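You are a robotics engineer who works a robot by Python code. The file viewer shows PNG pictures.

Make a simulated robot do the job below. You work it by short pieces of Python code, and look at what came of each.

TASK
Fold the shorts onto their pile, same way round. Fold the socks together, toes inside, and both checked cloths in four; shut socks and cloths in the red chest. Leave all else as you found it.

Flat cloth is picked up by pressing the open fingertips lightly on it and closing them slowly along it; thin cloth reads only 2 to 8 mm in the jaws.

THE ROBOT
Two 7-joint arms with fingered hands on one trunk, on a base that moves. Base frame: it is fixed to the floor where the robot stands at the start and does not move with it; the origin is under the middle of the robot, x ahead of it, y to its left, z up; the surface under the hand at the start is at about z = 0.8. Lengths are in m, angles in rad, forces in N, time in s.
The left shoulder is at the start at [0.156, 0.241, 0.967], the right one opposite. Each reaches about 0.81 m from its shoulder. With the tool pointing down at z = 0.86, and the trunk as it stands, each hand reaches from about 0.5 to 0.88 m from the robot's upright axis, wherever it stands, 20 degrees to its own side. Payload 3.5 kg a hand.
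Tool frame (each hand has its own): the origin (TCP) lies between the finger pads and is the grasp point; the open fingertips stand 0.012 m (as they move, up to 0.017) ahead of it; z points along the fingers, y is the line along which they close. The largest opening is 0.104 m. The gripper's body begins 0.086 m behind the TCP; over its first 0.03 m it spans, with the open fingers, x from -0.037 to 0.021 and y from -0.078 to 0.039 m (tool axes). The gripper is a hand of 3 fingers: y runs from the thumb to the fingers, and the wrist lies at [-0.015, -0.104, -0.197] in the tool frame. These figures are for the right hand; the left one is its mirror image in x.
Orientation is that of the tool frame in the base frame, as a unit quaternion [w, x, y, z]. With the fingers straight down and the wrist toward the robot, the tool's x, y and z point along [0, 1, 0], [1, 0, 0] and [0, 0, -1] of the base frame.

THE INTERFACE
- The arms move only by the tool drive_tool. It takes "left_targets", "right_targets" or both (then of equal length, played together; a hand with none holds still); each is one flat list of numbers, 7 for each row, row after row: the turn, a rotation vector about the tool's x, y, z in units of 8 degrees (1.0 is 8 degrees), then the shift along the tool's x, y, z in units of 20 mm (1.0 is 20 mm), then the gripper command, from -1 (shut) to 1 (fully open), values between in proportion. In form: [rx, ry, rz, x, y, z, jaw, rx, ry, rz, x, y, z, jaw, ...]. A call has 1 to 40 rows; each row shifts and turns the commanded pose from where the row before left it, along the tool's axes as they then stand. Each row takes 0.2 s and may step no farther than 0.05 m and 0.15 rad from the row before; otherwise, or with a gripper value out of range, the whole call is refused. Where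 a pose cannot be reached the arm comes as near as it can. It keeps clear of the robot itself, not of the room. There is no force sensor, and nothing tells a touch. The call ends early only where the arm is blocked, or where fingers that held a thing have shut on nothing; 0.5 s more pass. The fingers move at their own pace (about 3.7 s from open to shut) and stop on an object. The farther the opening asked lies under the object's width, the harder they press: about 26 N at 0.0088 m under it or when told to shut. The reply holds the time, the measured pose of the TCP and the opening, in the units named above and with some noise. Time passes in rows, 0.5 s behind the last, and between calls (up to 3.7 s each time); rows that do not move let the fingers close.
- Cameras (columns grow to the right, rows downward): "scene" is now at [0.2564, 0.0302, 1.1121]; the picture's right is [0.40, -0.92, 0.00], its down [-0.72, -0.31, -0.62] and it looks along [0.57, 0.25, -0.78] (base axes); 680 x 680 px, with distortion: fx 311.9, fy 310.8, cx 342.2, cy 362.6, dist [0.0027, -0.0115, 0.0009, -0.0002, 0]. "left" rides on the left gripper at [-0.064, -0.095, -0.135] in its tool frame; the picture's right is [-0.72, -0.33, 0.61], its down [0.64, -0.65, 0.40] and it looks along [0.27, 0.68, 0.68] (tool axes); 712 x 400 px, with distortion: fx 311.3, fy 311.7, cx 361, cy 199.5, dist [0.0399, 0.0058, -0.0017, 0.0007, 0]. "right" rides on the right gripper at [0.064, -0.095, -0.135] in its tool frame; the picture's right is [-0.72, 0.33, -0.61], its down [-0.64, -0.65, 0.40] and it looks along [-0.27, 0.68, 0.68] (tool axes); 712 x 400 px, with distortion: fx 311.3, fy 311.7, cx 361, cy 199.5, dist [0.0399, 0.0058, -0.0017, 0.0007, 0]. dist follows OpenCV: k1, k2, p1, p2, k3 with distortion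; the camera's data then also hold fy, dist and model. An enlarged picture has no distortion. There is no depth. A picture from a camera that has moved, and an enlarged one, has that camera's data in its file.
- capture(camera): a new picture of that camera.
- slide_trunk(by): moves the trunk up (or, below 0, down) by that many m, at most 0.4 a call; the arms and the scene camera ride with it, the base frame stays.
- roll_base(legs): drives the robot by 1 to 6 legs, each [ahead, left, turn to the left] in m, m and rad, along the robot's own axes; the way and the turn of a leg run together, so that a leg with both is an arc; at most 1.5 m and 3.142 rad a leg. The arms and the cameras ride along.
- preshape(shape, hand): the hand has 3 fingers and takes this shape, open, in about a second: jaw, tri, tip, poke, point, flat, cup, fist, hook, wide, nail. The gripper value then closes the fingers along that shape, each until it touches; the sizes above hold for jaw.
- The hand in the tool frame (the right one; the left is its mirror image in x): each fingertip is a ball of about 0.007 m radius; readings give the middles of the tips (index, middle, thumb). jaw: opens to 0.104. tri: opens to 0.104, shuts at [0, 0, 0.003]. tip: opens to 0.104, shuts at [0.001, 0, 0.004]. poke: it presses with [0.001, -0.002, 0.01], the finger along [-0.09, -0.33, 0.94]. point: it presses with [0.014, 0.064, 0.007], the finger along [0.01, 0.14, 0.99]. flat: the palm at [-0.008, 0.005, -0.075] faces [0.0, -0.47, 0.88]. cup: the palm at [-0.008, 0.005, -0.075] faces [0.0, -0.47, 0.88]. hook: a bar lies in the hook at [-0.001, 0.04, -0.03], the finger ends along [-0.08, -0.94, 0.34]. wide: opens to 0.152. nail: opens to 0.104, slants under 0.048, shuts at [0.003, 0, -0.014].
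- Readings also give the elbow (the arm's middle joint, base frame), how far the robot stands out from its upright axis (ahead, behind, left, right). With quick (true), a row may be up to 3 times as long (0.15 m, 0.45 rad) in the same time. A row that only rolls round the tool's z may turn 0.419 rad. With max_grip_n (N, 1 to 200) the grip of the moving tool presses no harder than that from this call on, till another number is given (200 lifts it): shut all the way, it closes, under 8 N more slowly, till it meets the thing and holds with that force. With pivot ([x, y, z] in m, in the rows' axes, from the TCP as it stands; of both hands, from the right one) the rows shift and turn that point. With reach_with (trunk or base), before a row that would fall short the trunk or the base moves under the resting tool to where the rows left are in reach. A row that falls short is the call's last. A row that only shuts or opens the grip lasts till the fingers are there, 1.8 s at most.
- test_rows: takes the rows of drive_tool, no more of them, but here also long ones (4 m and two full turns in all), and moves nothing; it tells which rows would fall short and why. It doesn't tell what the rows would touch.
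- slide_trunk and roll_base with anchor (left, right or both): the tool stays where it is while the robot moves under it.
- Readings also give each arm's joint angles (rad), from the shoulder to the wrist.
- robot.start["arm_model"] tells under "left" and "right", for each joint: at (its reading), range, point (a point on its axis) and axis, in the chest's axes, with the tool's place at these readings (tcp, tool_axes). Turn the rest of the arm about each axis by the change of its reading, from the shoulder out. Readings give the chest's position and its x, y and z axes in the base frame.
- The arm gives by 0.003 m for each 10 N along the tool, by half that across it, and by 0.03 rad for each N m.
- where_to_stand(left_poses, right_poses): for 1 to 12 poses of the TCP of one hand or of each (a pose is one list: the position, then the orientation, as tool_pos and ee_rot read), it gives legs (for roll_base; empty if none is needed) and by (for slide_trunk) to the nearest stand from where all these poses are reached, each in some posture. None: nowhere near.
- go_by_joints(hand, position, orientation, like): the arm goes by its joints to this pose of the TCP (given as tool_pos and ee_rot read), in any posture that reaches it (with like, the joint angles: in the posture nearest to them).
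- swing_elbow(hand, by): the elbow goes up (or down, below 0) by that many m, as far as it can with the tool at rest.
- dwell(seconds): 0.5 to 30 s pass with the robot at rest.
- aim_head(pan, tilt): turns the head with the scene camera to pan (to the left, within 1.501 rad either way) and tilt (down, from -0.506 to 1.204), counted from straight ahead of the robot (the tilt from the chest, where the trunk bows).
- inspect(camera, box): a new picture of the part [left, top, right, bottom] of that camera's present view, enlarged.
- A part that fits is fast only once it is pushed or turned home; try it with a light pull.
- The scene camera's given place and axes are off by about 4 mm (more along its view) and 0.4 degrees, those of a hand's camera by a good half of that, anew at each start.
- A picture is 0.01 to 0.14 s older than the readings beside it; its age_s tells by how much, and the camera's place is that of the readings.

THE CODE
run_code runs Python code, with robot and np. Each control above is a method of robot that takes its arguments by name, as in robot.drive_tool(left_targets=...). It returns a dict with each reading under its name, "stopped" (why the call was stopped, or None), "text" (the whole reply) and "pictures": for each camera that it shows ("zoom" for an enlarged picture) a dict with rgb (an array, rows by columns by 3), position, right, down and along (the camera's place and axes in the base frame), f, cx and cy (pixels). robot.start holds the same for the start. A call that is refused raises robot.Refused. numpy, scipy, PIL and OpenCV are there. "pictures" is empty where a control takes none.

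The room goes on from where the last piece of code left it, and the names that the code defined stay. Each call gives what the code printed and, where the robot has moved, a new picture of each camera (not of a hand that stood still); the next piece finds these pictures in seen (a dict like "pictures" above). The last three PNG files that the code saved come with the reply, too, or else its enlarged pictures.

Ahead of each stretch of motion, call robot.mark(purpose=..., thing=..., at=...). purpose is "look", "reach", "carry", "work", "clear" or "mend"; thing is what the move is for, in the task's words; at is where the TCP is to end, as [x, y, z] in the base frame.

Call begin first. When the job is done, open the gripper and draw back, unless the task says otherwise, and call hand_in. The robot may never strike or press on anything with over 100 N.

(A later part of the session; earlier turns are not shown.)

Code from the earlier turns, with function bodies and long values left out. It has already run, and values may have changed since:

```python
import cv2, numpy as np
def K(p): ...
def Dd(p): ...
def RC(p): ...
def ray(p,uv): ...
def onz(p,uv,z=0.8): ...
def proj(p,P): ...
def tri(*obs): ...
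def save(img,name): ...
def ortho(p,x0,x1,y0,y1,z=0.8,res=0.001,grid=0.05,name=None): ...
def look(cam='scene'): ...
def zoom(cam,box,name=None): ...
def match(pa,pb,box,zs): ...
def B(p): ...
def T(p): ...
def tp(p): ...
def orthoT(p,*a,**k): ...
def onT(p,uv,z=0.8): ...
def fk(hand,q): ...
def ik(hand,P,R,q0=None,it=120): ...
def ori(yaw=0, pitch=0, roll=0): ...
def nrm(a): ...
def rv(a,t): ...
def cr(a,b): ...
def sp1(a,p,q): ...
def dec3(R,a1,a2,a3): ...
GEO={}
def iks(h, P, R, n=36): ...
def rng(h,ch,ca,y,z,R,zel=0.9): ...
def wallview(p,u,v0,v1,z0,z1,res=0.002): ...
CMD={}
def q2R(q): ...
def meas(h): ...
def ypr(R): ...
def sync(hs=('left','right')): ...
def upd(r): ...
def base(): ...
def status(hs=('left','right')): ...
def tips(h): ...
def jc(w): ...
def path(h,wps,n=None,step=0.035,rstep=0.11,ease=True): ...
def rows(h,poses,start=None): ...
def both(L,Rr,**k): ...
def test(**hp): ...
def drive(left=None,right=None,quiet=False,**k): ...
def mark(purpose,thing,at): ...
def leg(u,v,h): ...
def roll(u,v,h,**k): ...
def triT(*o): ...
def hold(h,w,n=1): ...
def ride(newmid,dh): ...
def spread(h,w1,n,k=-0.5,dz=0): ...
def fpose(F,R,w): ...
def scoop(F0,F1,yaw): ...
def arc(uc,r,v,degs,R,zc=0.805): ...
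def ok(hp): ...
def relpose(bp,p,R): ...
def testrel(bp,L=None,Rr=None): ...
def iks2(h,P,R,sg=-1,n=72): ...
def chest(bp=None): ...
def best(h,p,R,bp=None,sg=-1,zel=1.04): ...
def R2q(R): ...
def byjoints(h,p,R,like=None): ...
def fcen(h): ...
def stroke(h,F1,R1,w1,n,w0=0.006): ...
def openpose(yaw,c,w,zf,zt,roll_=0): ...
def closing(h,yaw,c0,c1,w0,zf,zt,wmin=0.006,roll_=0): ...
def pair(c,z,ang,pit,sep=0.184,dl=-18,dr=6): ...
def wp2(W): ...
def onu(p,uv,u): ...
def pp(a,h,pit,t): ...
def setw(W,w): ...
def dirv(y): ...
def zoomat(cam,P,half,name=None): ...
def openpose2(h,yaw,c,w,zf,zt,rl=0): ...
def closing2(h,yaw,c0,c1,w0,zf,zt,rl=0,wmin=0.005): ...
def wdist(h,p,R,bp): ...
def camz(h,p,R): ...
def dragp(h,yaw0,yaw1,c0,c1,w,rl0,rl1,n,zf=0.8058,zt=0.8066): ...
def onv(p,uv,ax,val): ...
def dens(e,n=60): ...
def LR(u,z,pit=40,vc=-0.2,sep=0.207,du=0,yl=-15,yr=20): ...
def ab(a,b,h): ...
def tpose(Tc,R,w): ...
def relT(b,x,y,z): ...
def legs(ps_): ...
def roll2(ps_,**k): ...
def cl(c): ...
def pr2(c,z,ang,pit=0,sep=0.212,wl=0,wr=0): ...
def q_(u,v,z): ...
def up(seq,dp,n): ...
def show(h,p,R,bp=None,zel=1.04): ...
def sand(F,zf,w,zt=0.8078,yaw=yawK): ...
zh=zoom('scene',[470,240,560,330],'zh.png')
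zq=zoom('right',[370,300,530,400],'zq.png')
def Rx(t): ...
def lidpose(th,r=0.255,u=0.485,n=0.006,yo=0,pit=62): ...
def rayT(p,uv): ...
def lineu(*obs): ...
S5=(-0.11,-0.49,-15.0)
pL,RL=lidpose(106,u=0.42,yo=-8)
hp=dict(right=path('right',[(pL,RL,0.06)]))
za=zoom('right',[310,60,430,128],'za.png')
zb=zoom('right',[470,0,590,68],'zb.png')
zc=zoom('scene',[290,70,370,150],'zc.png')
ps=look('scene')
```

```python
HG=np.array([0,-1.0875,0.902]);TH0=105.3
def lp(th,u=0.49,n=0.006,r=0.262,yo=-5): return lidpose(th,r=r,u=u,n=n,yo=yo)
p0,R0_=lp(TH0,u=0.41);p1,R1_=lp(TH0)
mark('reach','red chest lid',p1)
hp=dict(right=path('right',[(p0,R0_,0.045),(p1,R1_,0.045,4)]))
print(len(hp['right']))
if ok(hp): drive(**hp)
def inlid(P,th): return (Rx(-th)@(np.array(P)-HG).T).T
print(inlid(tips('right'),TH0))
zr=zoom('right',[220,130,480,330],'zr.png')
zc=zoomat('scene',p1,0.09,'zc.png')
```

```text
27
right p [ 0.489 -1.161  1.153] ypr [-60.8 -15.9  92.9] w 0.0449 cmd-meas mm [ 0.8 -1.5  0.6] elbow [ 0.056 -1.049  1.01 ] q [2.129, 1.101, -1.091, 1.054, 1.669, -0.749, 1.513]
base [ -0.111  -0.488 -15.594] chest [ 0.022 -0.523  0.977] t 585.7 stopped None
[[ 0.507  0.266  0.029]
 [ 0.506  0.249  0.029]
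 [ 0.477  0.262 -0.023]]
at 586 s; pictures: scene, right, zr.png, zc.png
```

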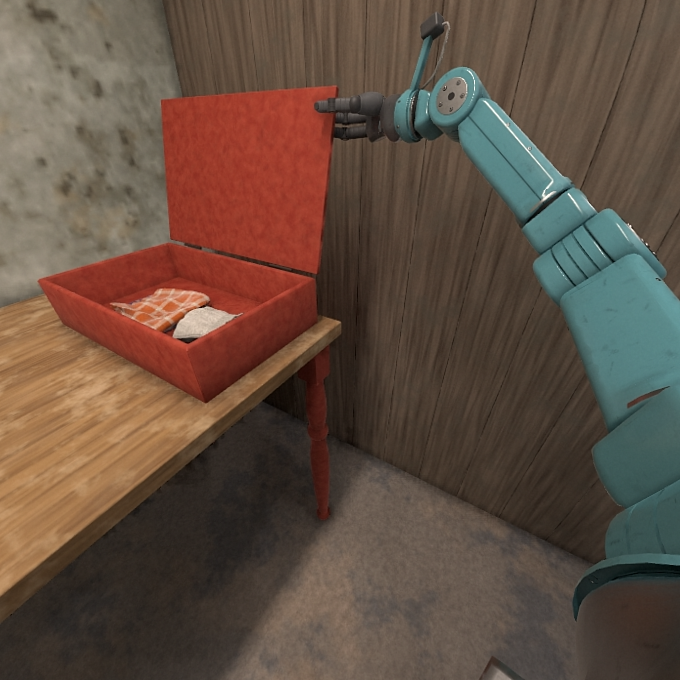

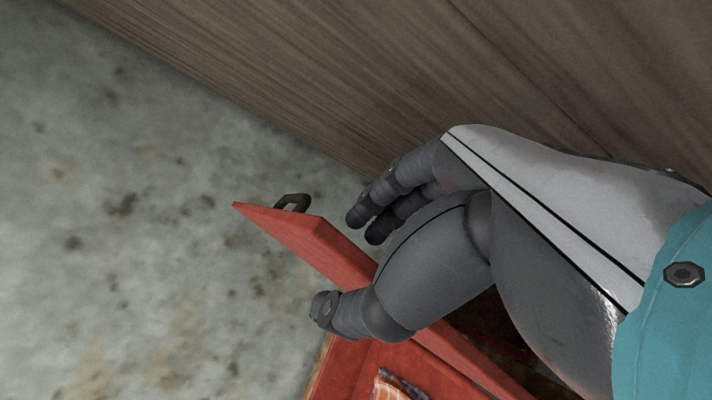

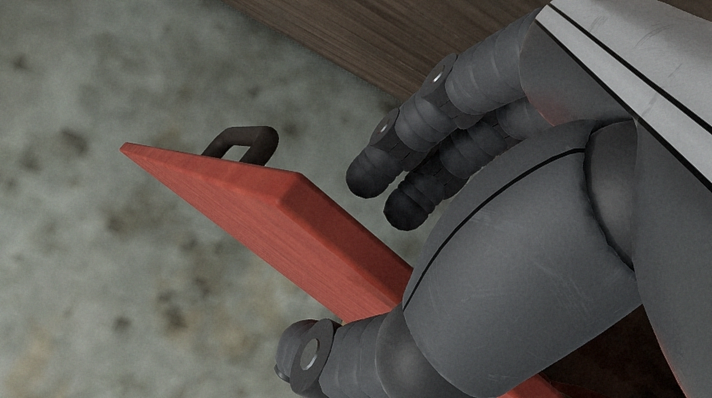

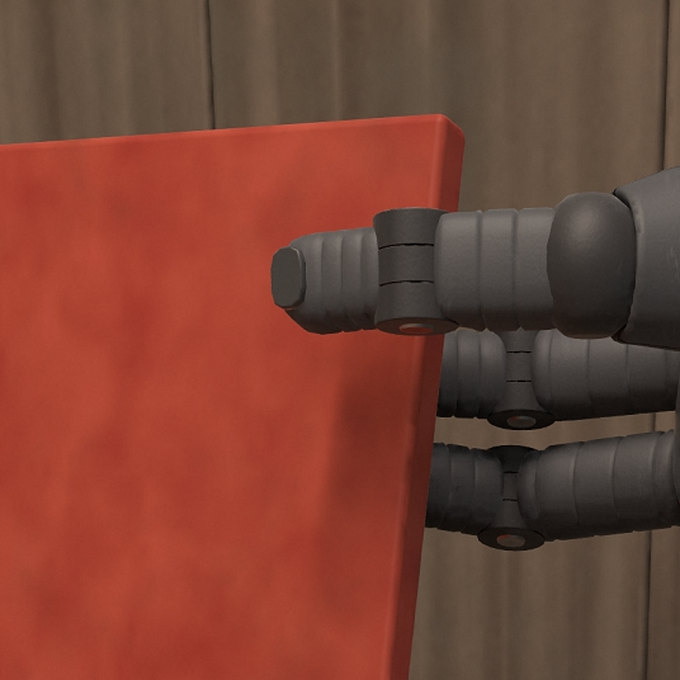

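```python
mark('work','red chest lid',lp(4)[0])
p1,R1_=lp(TH0,u=0.491)
seq=[(p1,R1_,0.014)]*6
for s in (0.05,0.15,0.3,0.5,0.7,0.87,1.0):
    p,R=lp(TH0-22*s,u=0.491);seq.append((p,R,0.014))
hp=dict(right=seq)
if ok(hp): drive(**hp)
print(inlid(tips('right'),TH0-22))
zr=zoom('right',[220,130,480,330],'zr.png')
ps2=look('scene')
print('rim corner',onT(ps2,(189,347),0.9005))
zc=zoom('scene',[20,60,360,420],'zc.png')
```

```text
right p [ 0.491 -1.062  1.162] ypr [-62.2   3.5  82.4] w 0.0166 cmd-meas mm [ 0.5 -1.2  1. ] elbow [ 0.035 -1.054  1.011] q [2.168, 1.175, -1.182, 1.508, 1.21, -0.703, 1.787]
base [ -0.111  -0.488 -15.594] chest [ 0.022 -0.523  0.978] t 588.8 stopped None
[[ 0.499  0.267  0.014]
 [ 0.498  0.249  0.015]
 [ 0.487  0.261 -0.007]]
rim corner [ 0.471 -0.799  0.9  ]
at 589 s; pictures: scene, right, zr.png, zc.png
```

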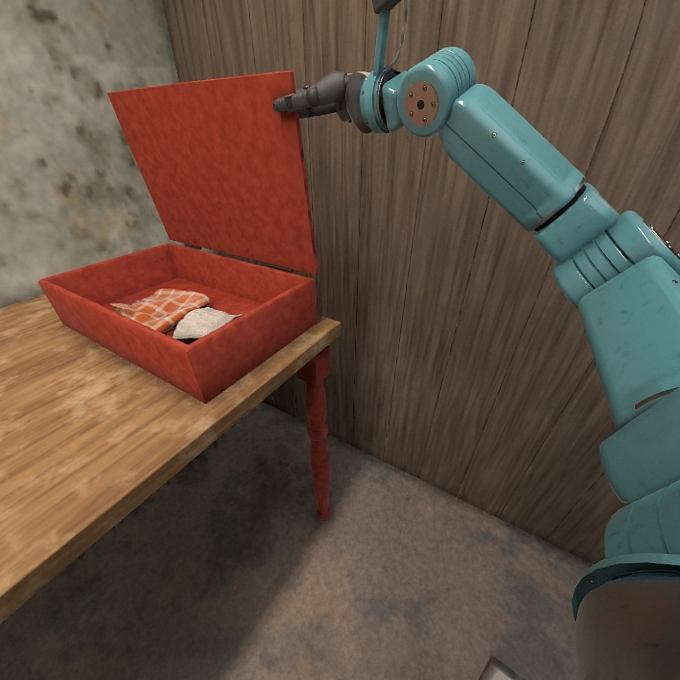

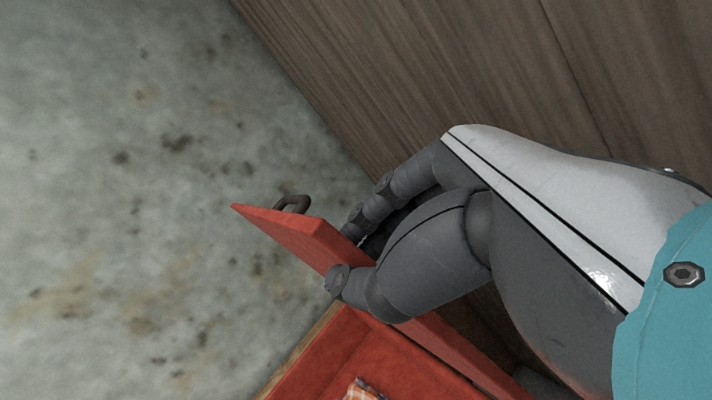

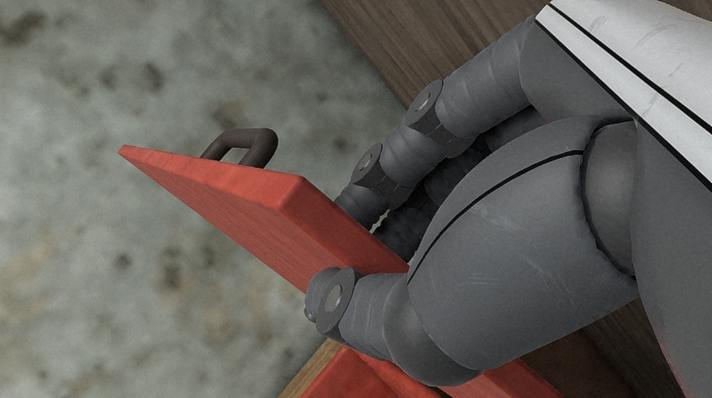

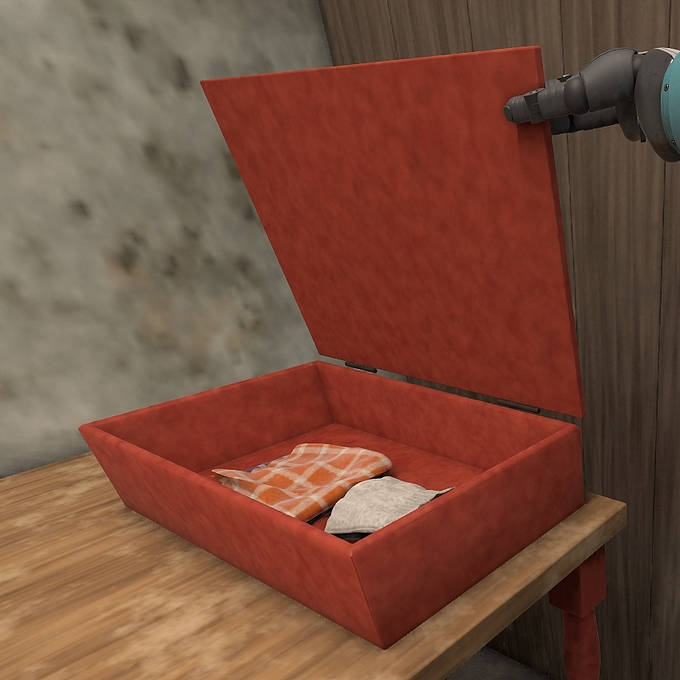

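```python
th1=TH0-22;th2=4.6
n=22
s=np.arange(1,n+1)/n
a=0.15;b_=0.35
v=np.minimum(np.minimum((s-0.5/n)/a,1),(1-s+0.7/n)/b_);s=np.cumsum(v)/v.sum()
seq=[lp(th1+(th2-th1)*x,u=0.491)+(0.014,) for x in s]
print(np.round(np.diff(np.r_[0,s])*(th1-th2),1))
hp=dict(right=seq)
if ok(hp): drive(**hp)
print(tips('right'))
zr=zoom('right',[220,130,480,330],'zr.png')
zc=zoomat('scene',(0.48,-0.83,0.91),0.08,'zc.png')
```

```text
[0.7 2.1 3.6 4.7 4.7 4.7 4.7 4.7 4.7 4.7 4.7 4.7 4.7 4.7 4.7 4.1 3.5 2.9 2.3 1.6 1.  0.4]
right p [ 0.489 -0.825  0.928] ypr [-12.9  61.    9.5] w 0.015 cmd-meas mm [ 2.3 -1.6  0.9] elbow [ 0.089 -1.04   0.946] q [1.824, 1.007, -1.574, 2.267, -0.314, -1.098, 1.775]
base [ -0.111  -0.488 -15.594] chest [ 0.022 -0.523  0.978] t 593.7 stopped None
[[ 0.498 -0.82   0.936]
 [ 0.497 -0.838  0.937]
 [ 0.483 -0.823  0.911]]
at 594 s; pictures: scene, right, zr.png, zc.png
```

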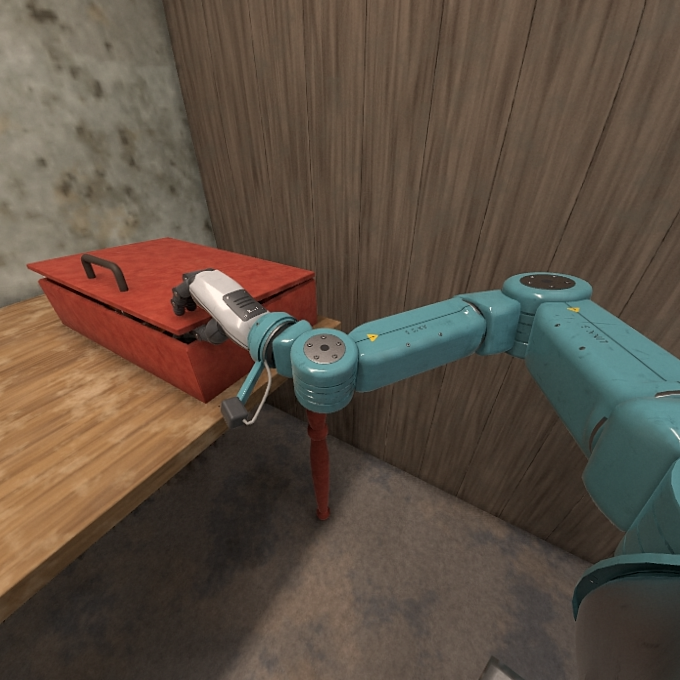

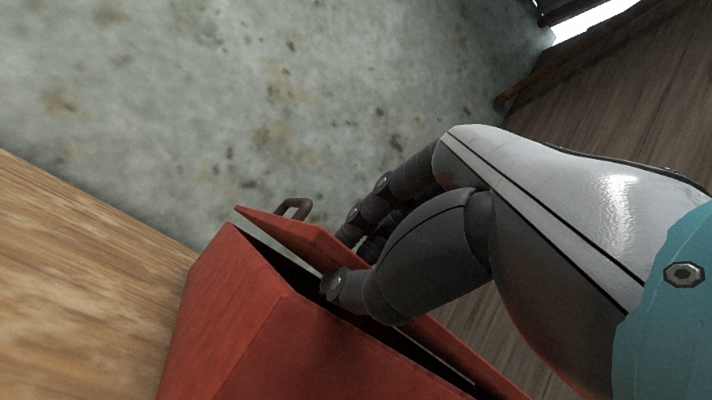

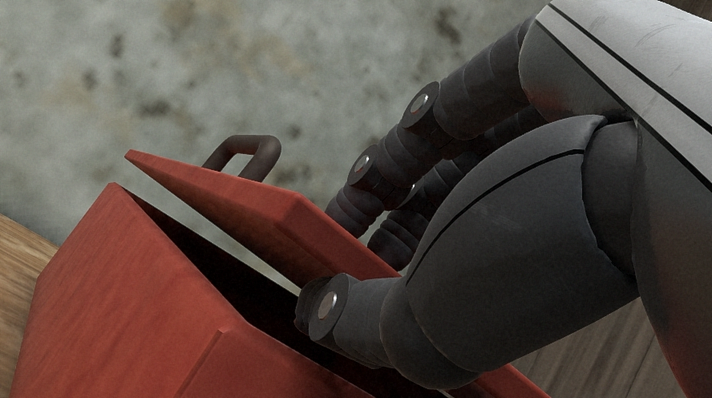

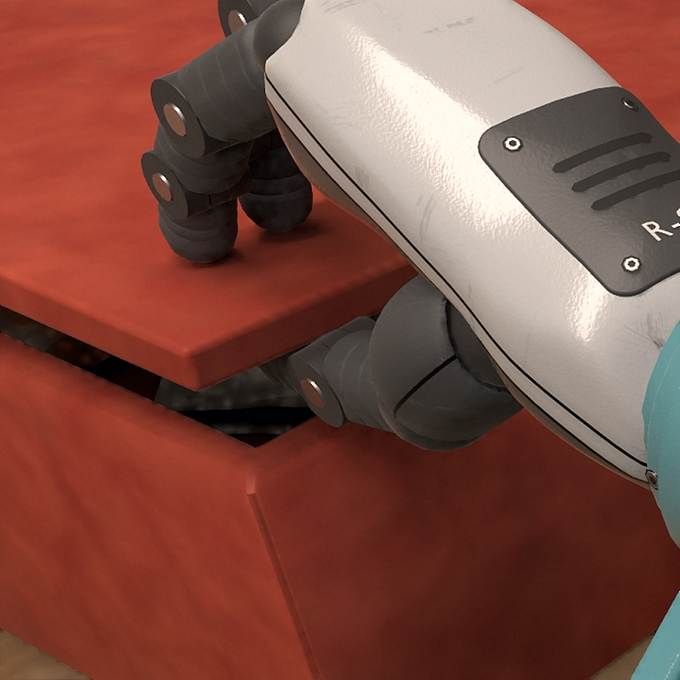

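```python
p,R,w=CMD['right']
mark('work','red chest lid',p+[-0.036,0,-0.009])
seq=[(p+np.array([du,0,dz]),R,0.014) for du,dz in [(-0.003,-0.0005),(-0.008,-0.001),(-0.013,-0.0015),(-0.017,-0.002),(-0.020,-0.003),(-0.023,-0.005),(-0.026,-0.007),(-0.030,-0.009),(-0.036,-0.009)]]
hp=dict(right=seq)
if ok(hp): drive(**hp)
print(tips('right'))
mark('clear','red chest lid',(0.47,-0.85,1.03))
hp=dict(right=path('right',[(CMD['right'][0]+[-0.008,0,0.05],ori(-10,52,5),0.104),((0.45,-0.85,1.04),ori(-15,30),0.104)],step=0.025))
if ok(hp): drive(**hp)
zc=zoom('scene',[20,180,360,430],'zc.png')
```

```text
right p [ 0.453 -0.825  0.919] ypr [-13.3  61.1   9.6] w 0.0154 cmd-meas mm [ 1.8 -1.9  0.8] elbow [ 0.066 -1.047  0.939] q [1.77, 1.084, -1.573, 2.395, -0.363, -1.157, 1.772]
base [ -0.111  -0.488 -15.594] chest [ 0.022 -0.523  0.978] t 596.0 stopped None
[[ 0.464 -0.821  0.93 ]
 [ 0.461 -0.838  0.929]
 [ 0.449 -0.823  0.906]]
right p [ 0.448 -0.848  1.04 ] ypr [-14.9  30.    0.1] w 0.0984 cmd-meas mm [ 2.1 -1.8  0.4] elbow [ 0.098 -1.021  1.064] q [2.391, 0.901, -1.405, 2.07, 0.981, -1.414, 1.171]
base [ -0.111  -0.488 -15.594] chest [ 0.022 -0.523  0.979] t 598.1 stopped None
at 598 s; pictures: scene, right, zc.png
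```

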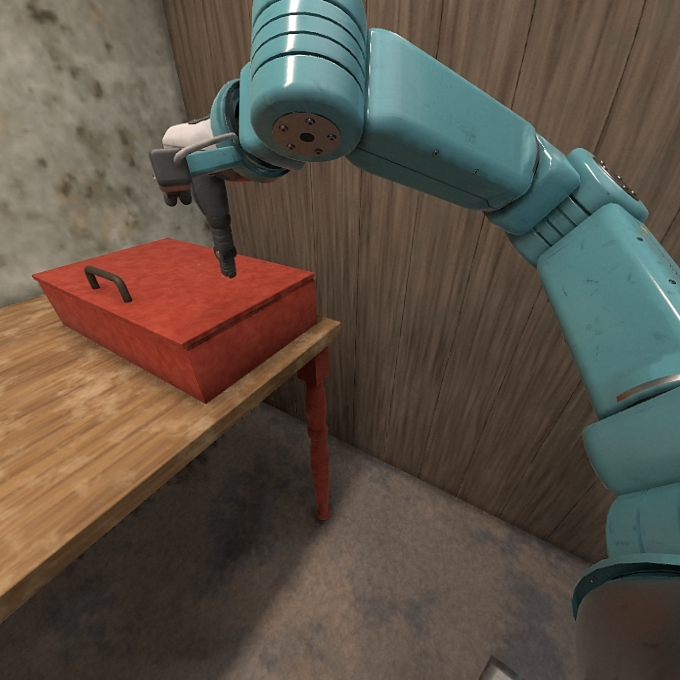

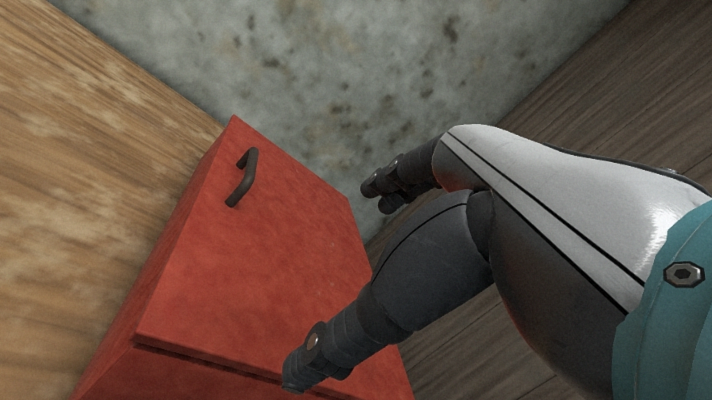

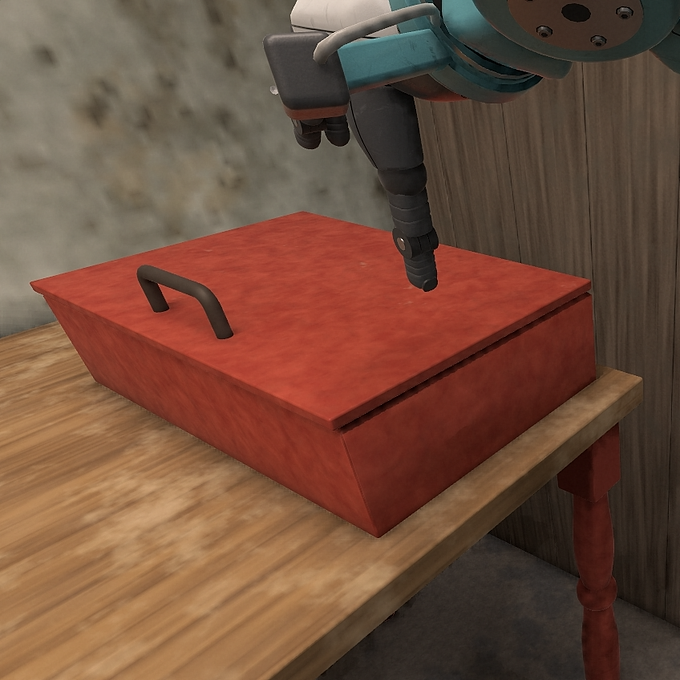

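```python
za=zoom('right',[110,300,290,400],'za.png')
zb=zoom('scene',[165,255,335,385],'zb.png')
for nm,p,uv in [('front top',zb,None)]: pass
```

```text
at 598 s; pictures: za.png, zb.png
```

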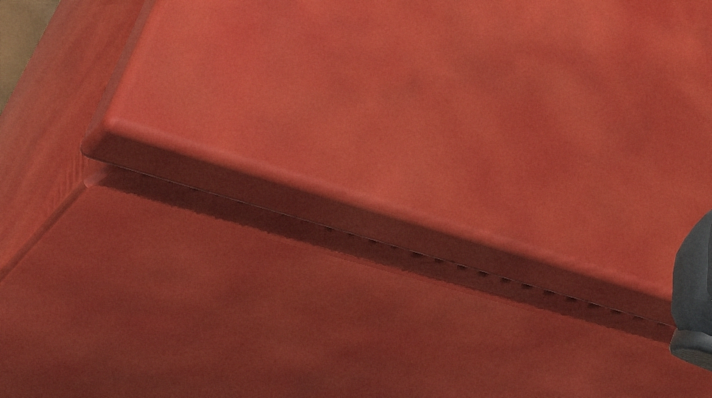

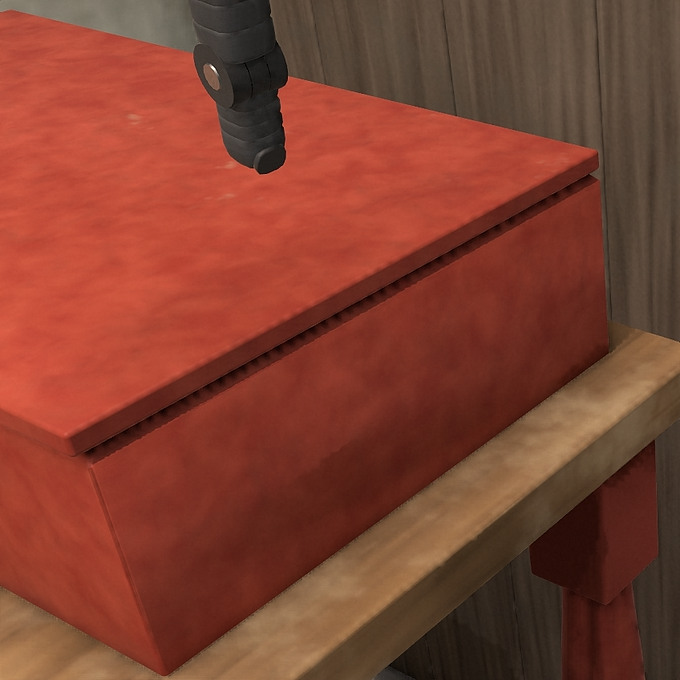

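```python
mark('look','shorts',CMD['right'][0])
r=robot.aim_head(pan=1.05,tilt=0.5);upd(r)
ps=look('scene')
zk=zoomat('scene',(0.80,0.50,0.84),0.3,'zk.png')
status()
```

```text
left p [ 0.58  -0.141  0.93 ] ypr [-85.4   4.9   0.1] w 0.104 cmd-meas mm [0.1 0.2 0.6] elbow [ 0.334 -0.11   1.033] q [2.285, 1.018, -1.484, 0.539, 2.115, -1.922, -1.456]
right p [ 0.448 -0.848  1.039] ypr [-14.9  29.9   0. ] w 0.0984 cmd-meas mm [ 1.9 -2.   0.6] elbow [ 0.098 -1.02   1.064] q [2.391, 0.901, -1.405, 2.068, 0.981, -1.414, 1.171]
base [ -0.111  -0.488 -15.594] chest [ 0.022 -0.523  0.979] t 600.3 stopped None
at 600 s; pictures: scene, zk.png
```

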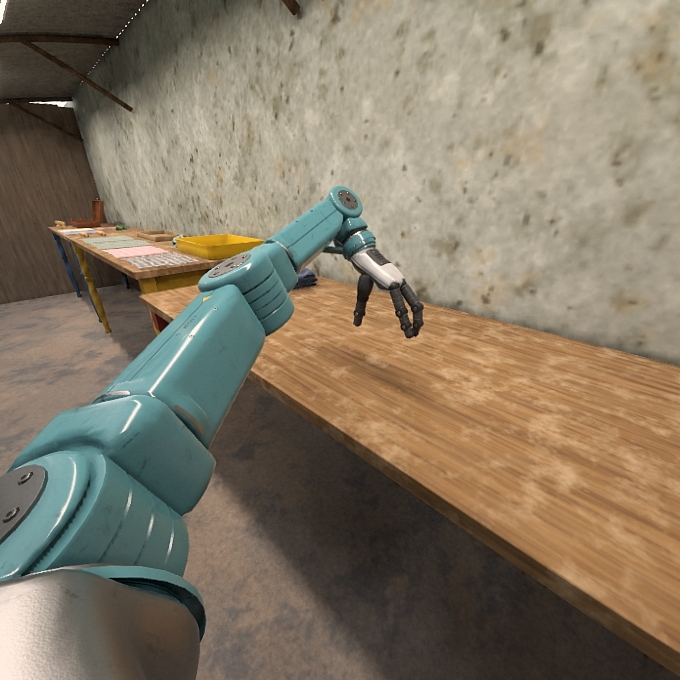

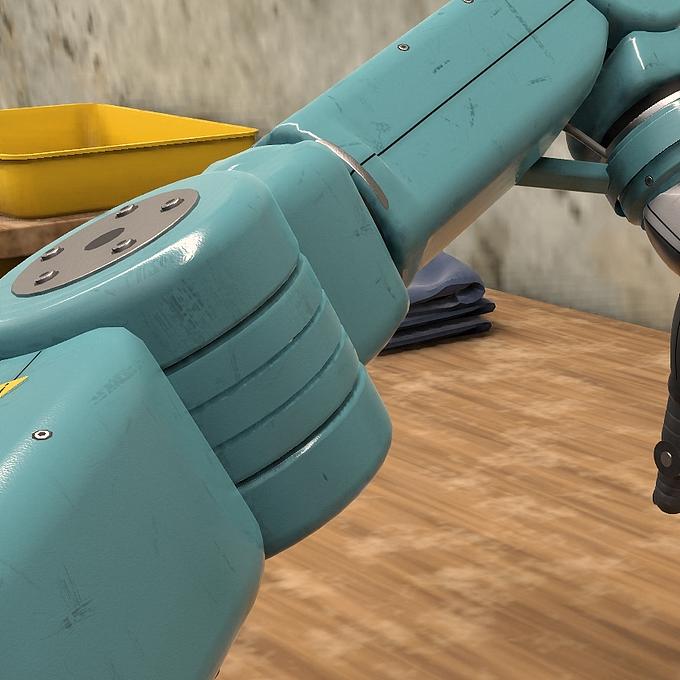

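Request:
hand_in()

```text
Handed in.
```

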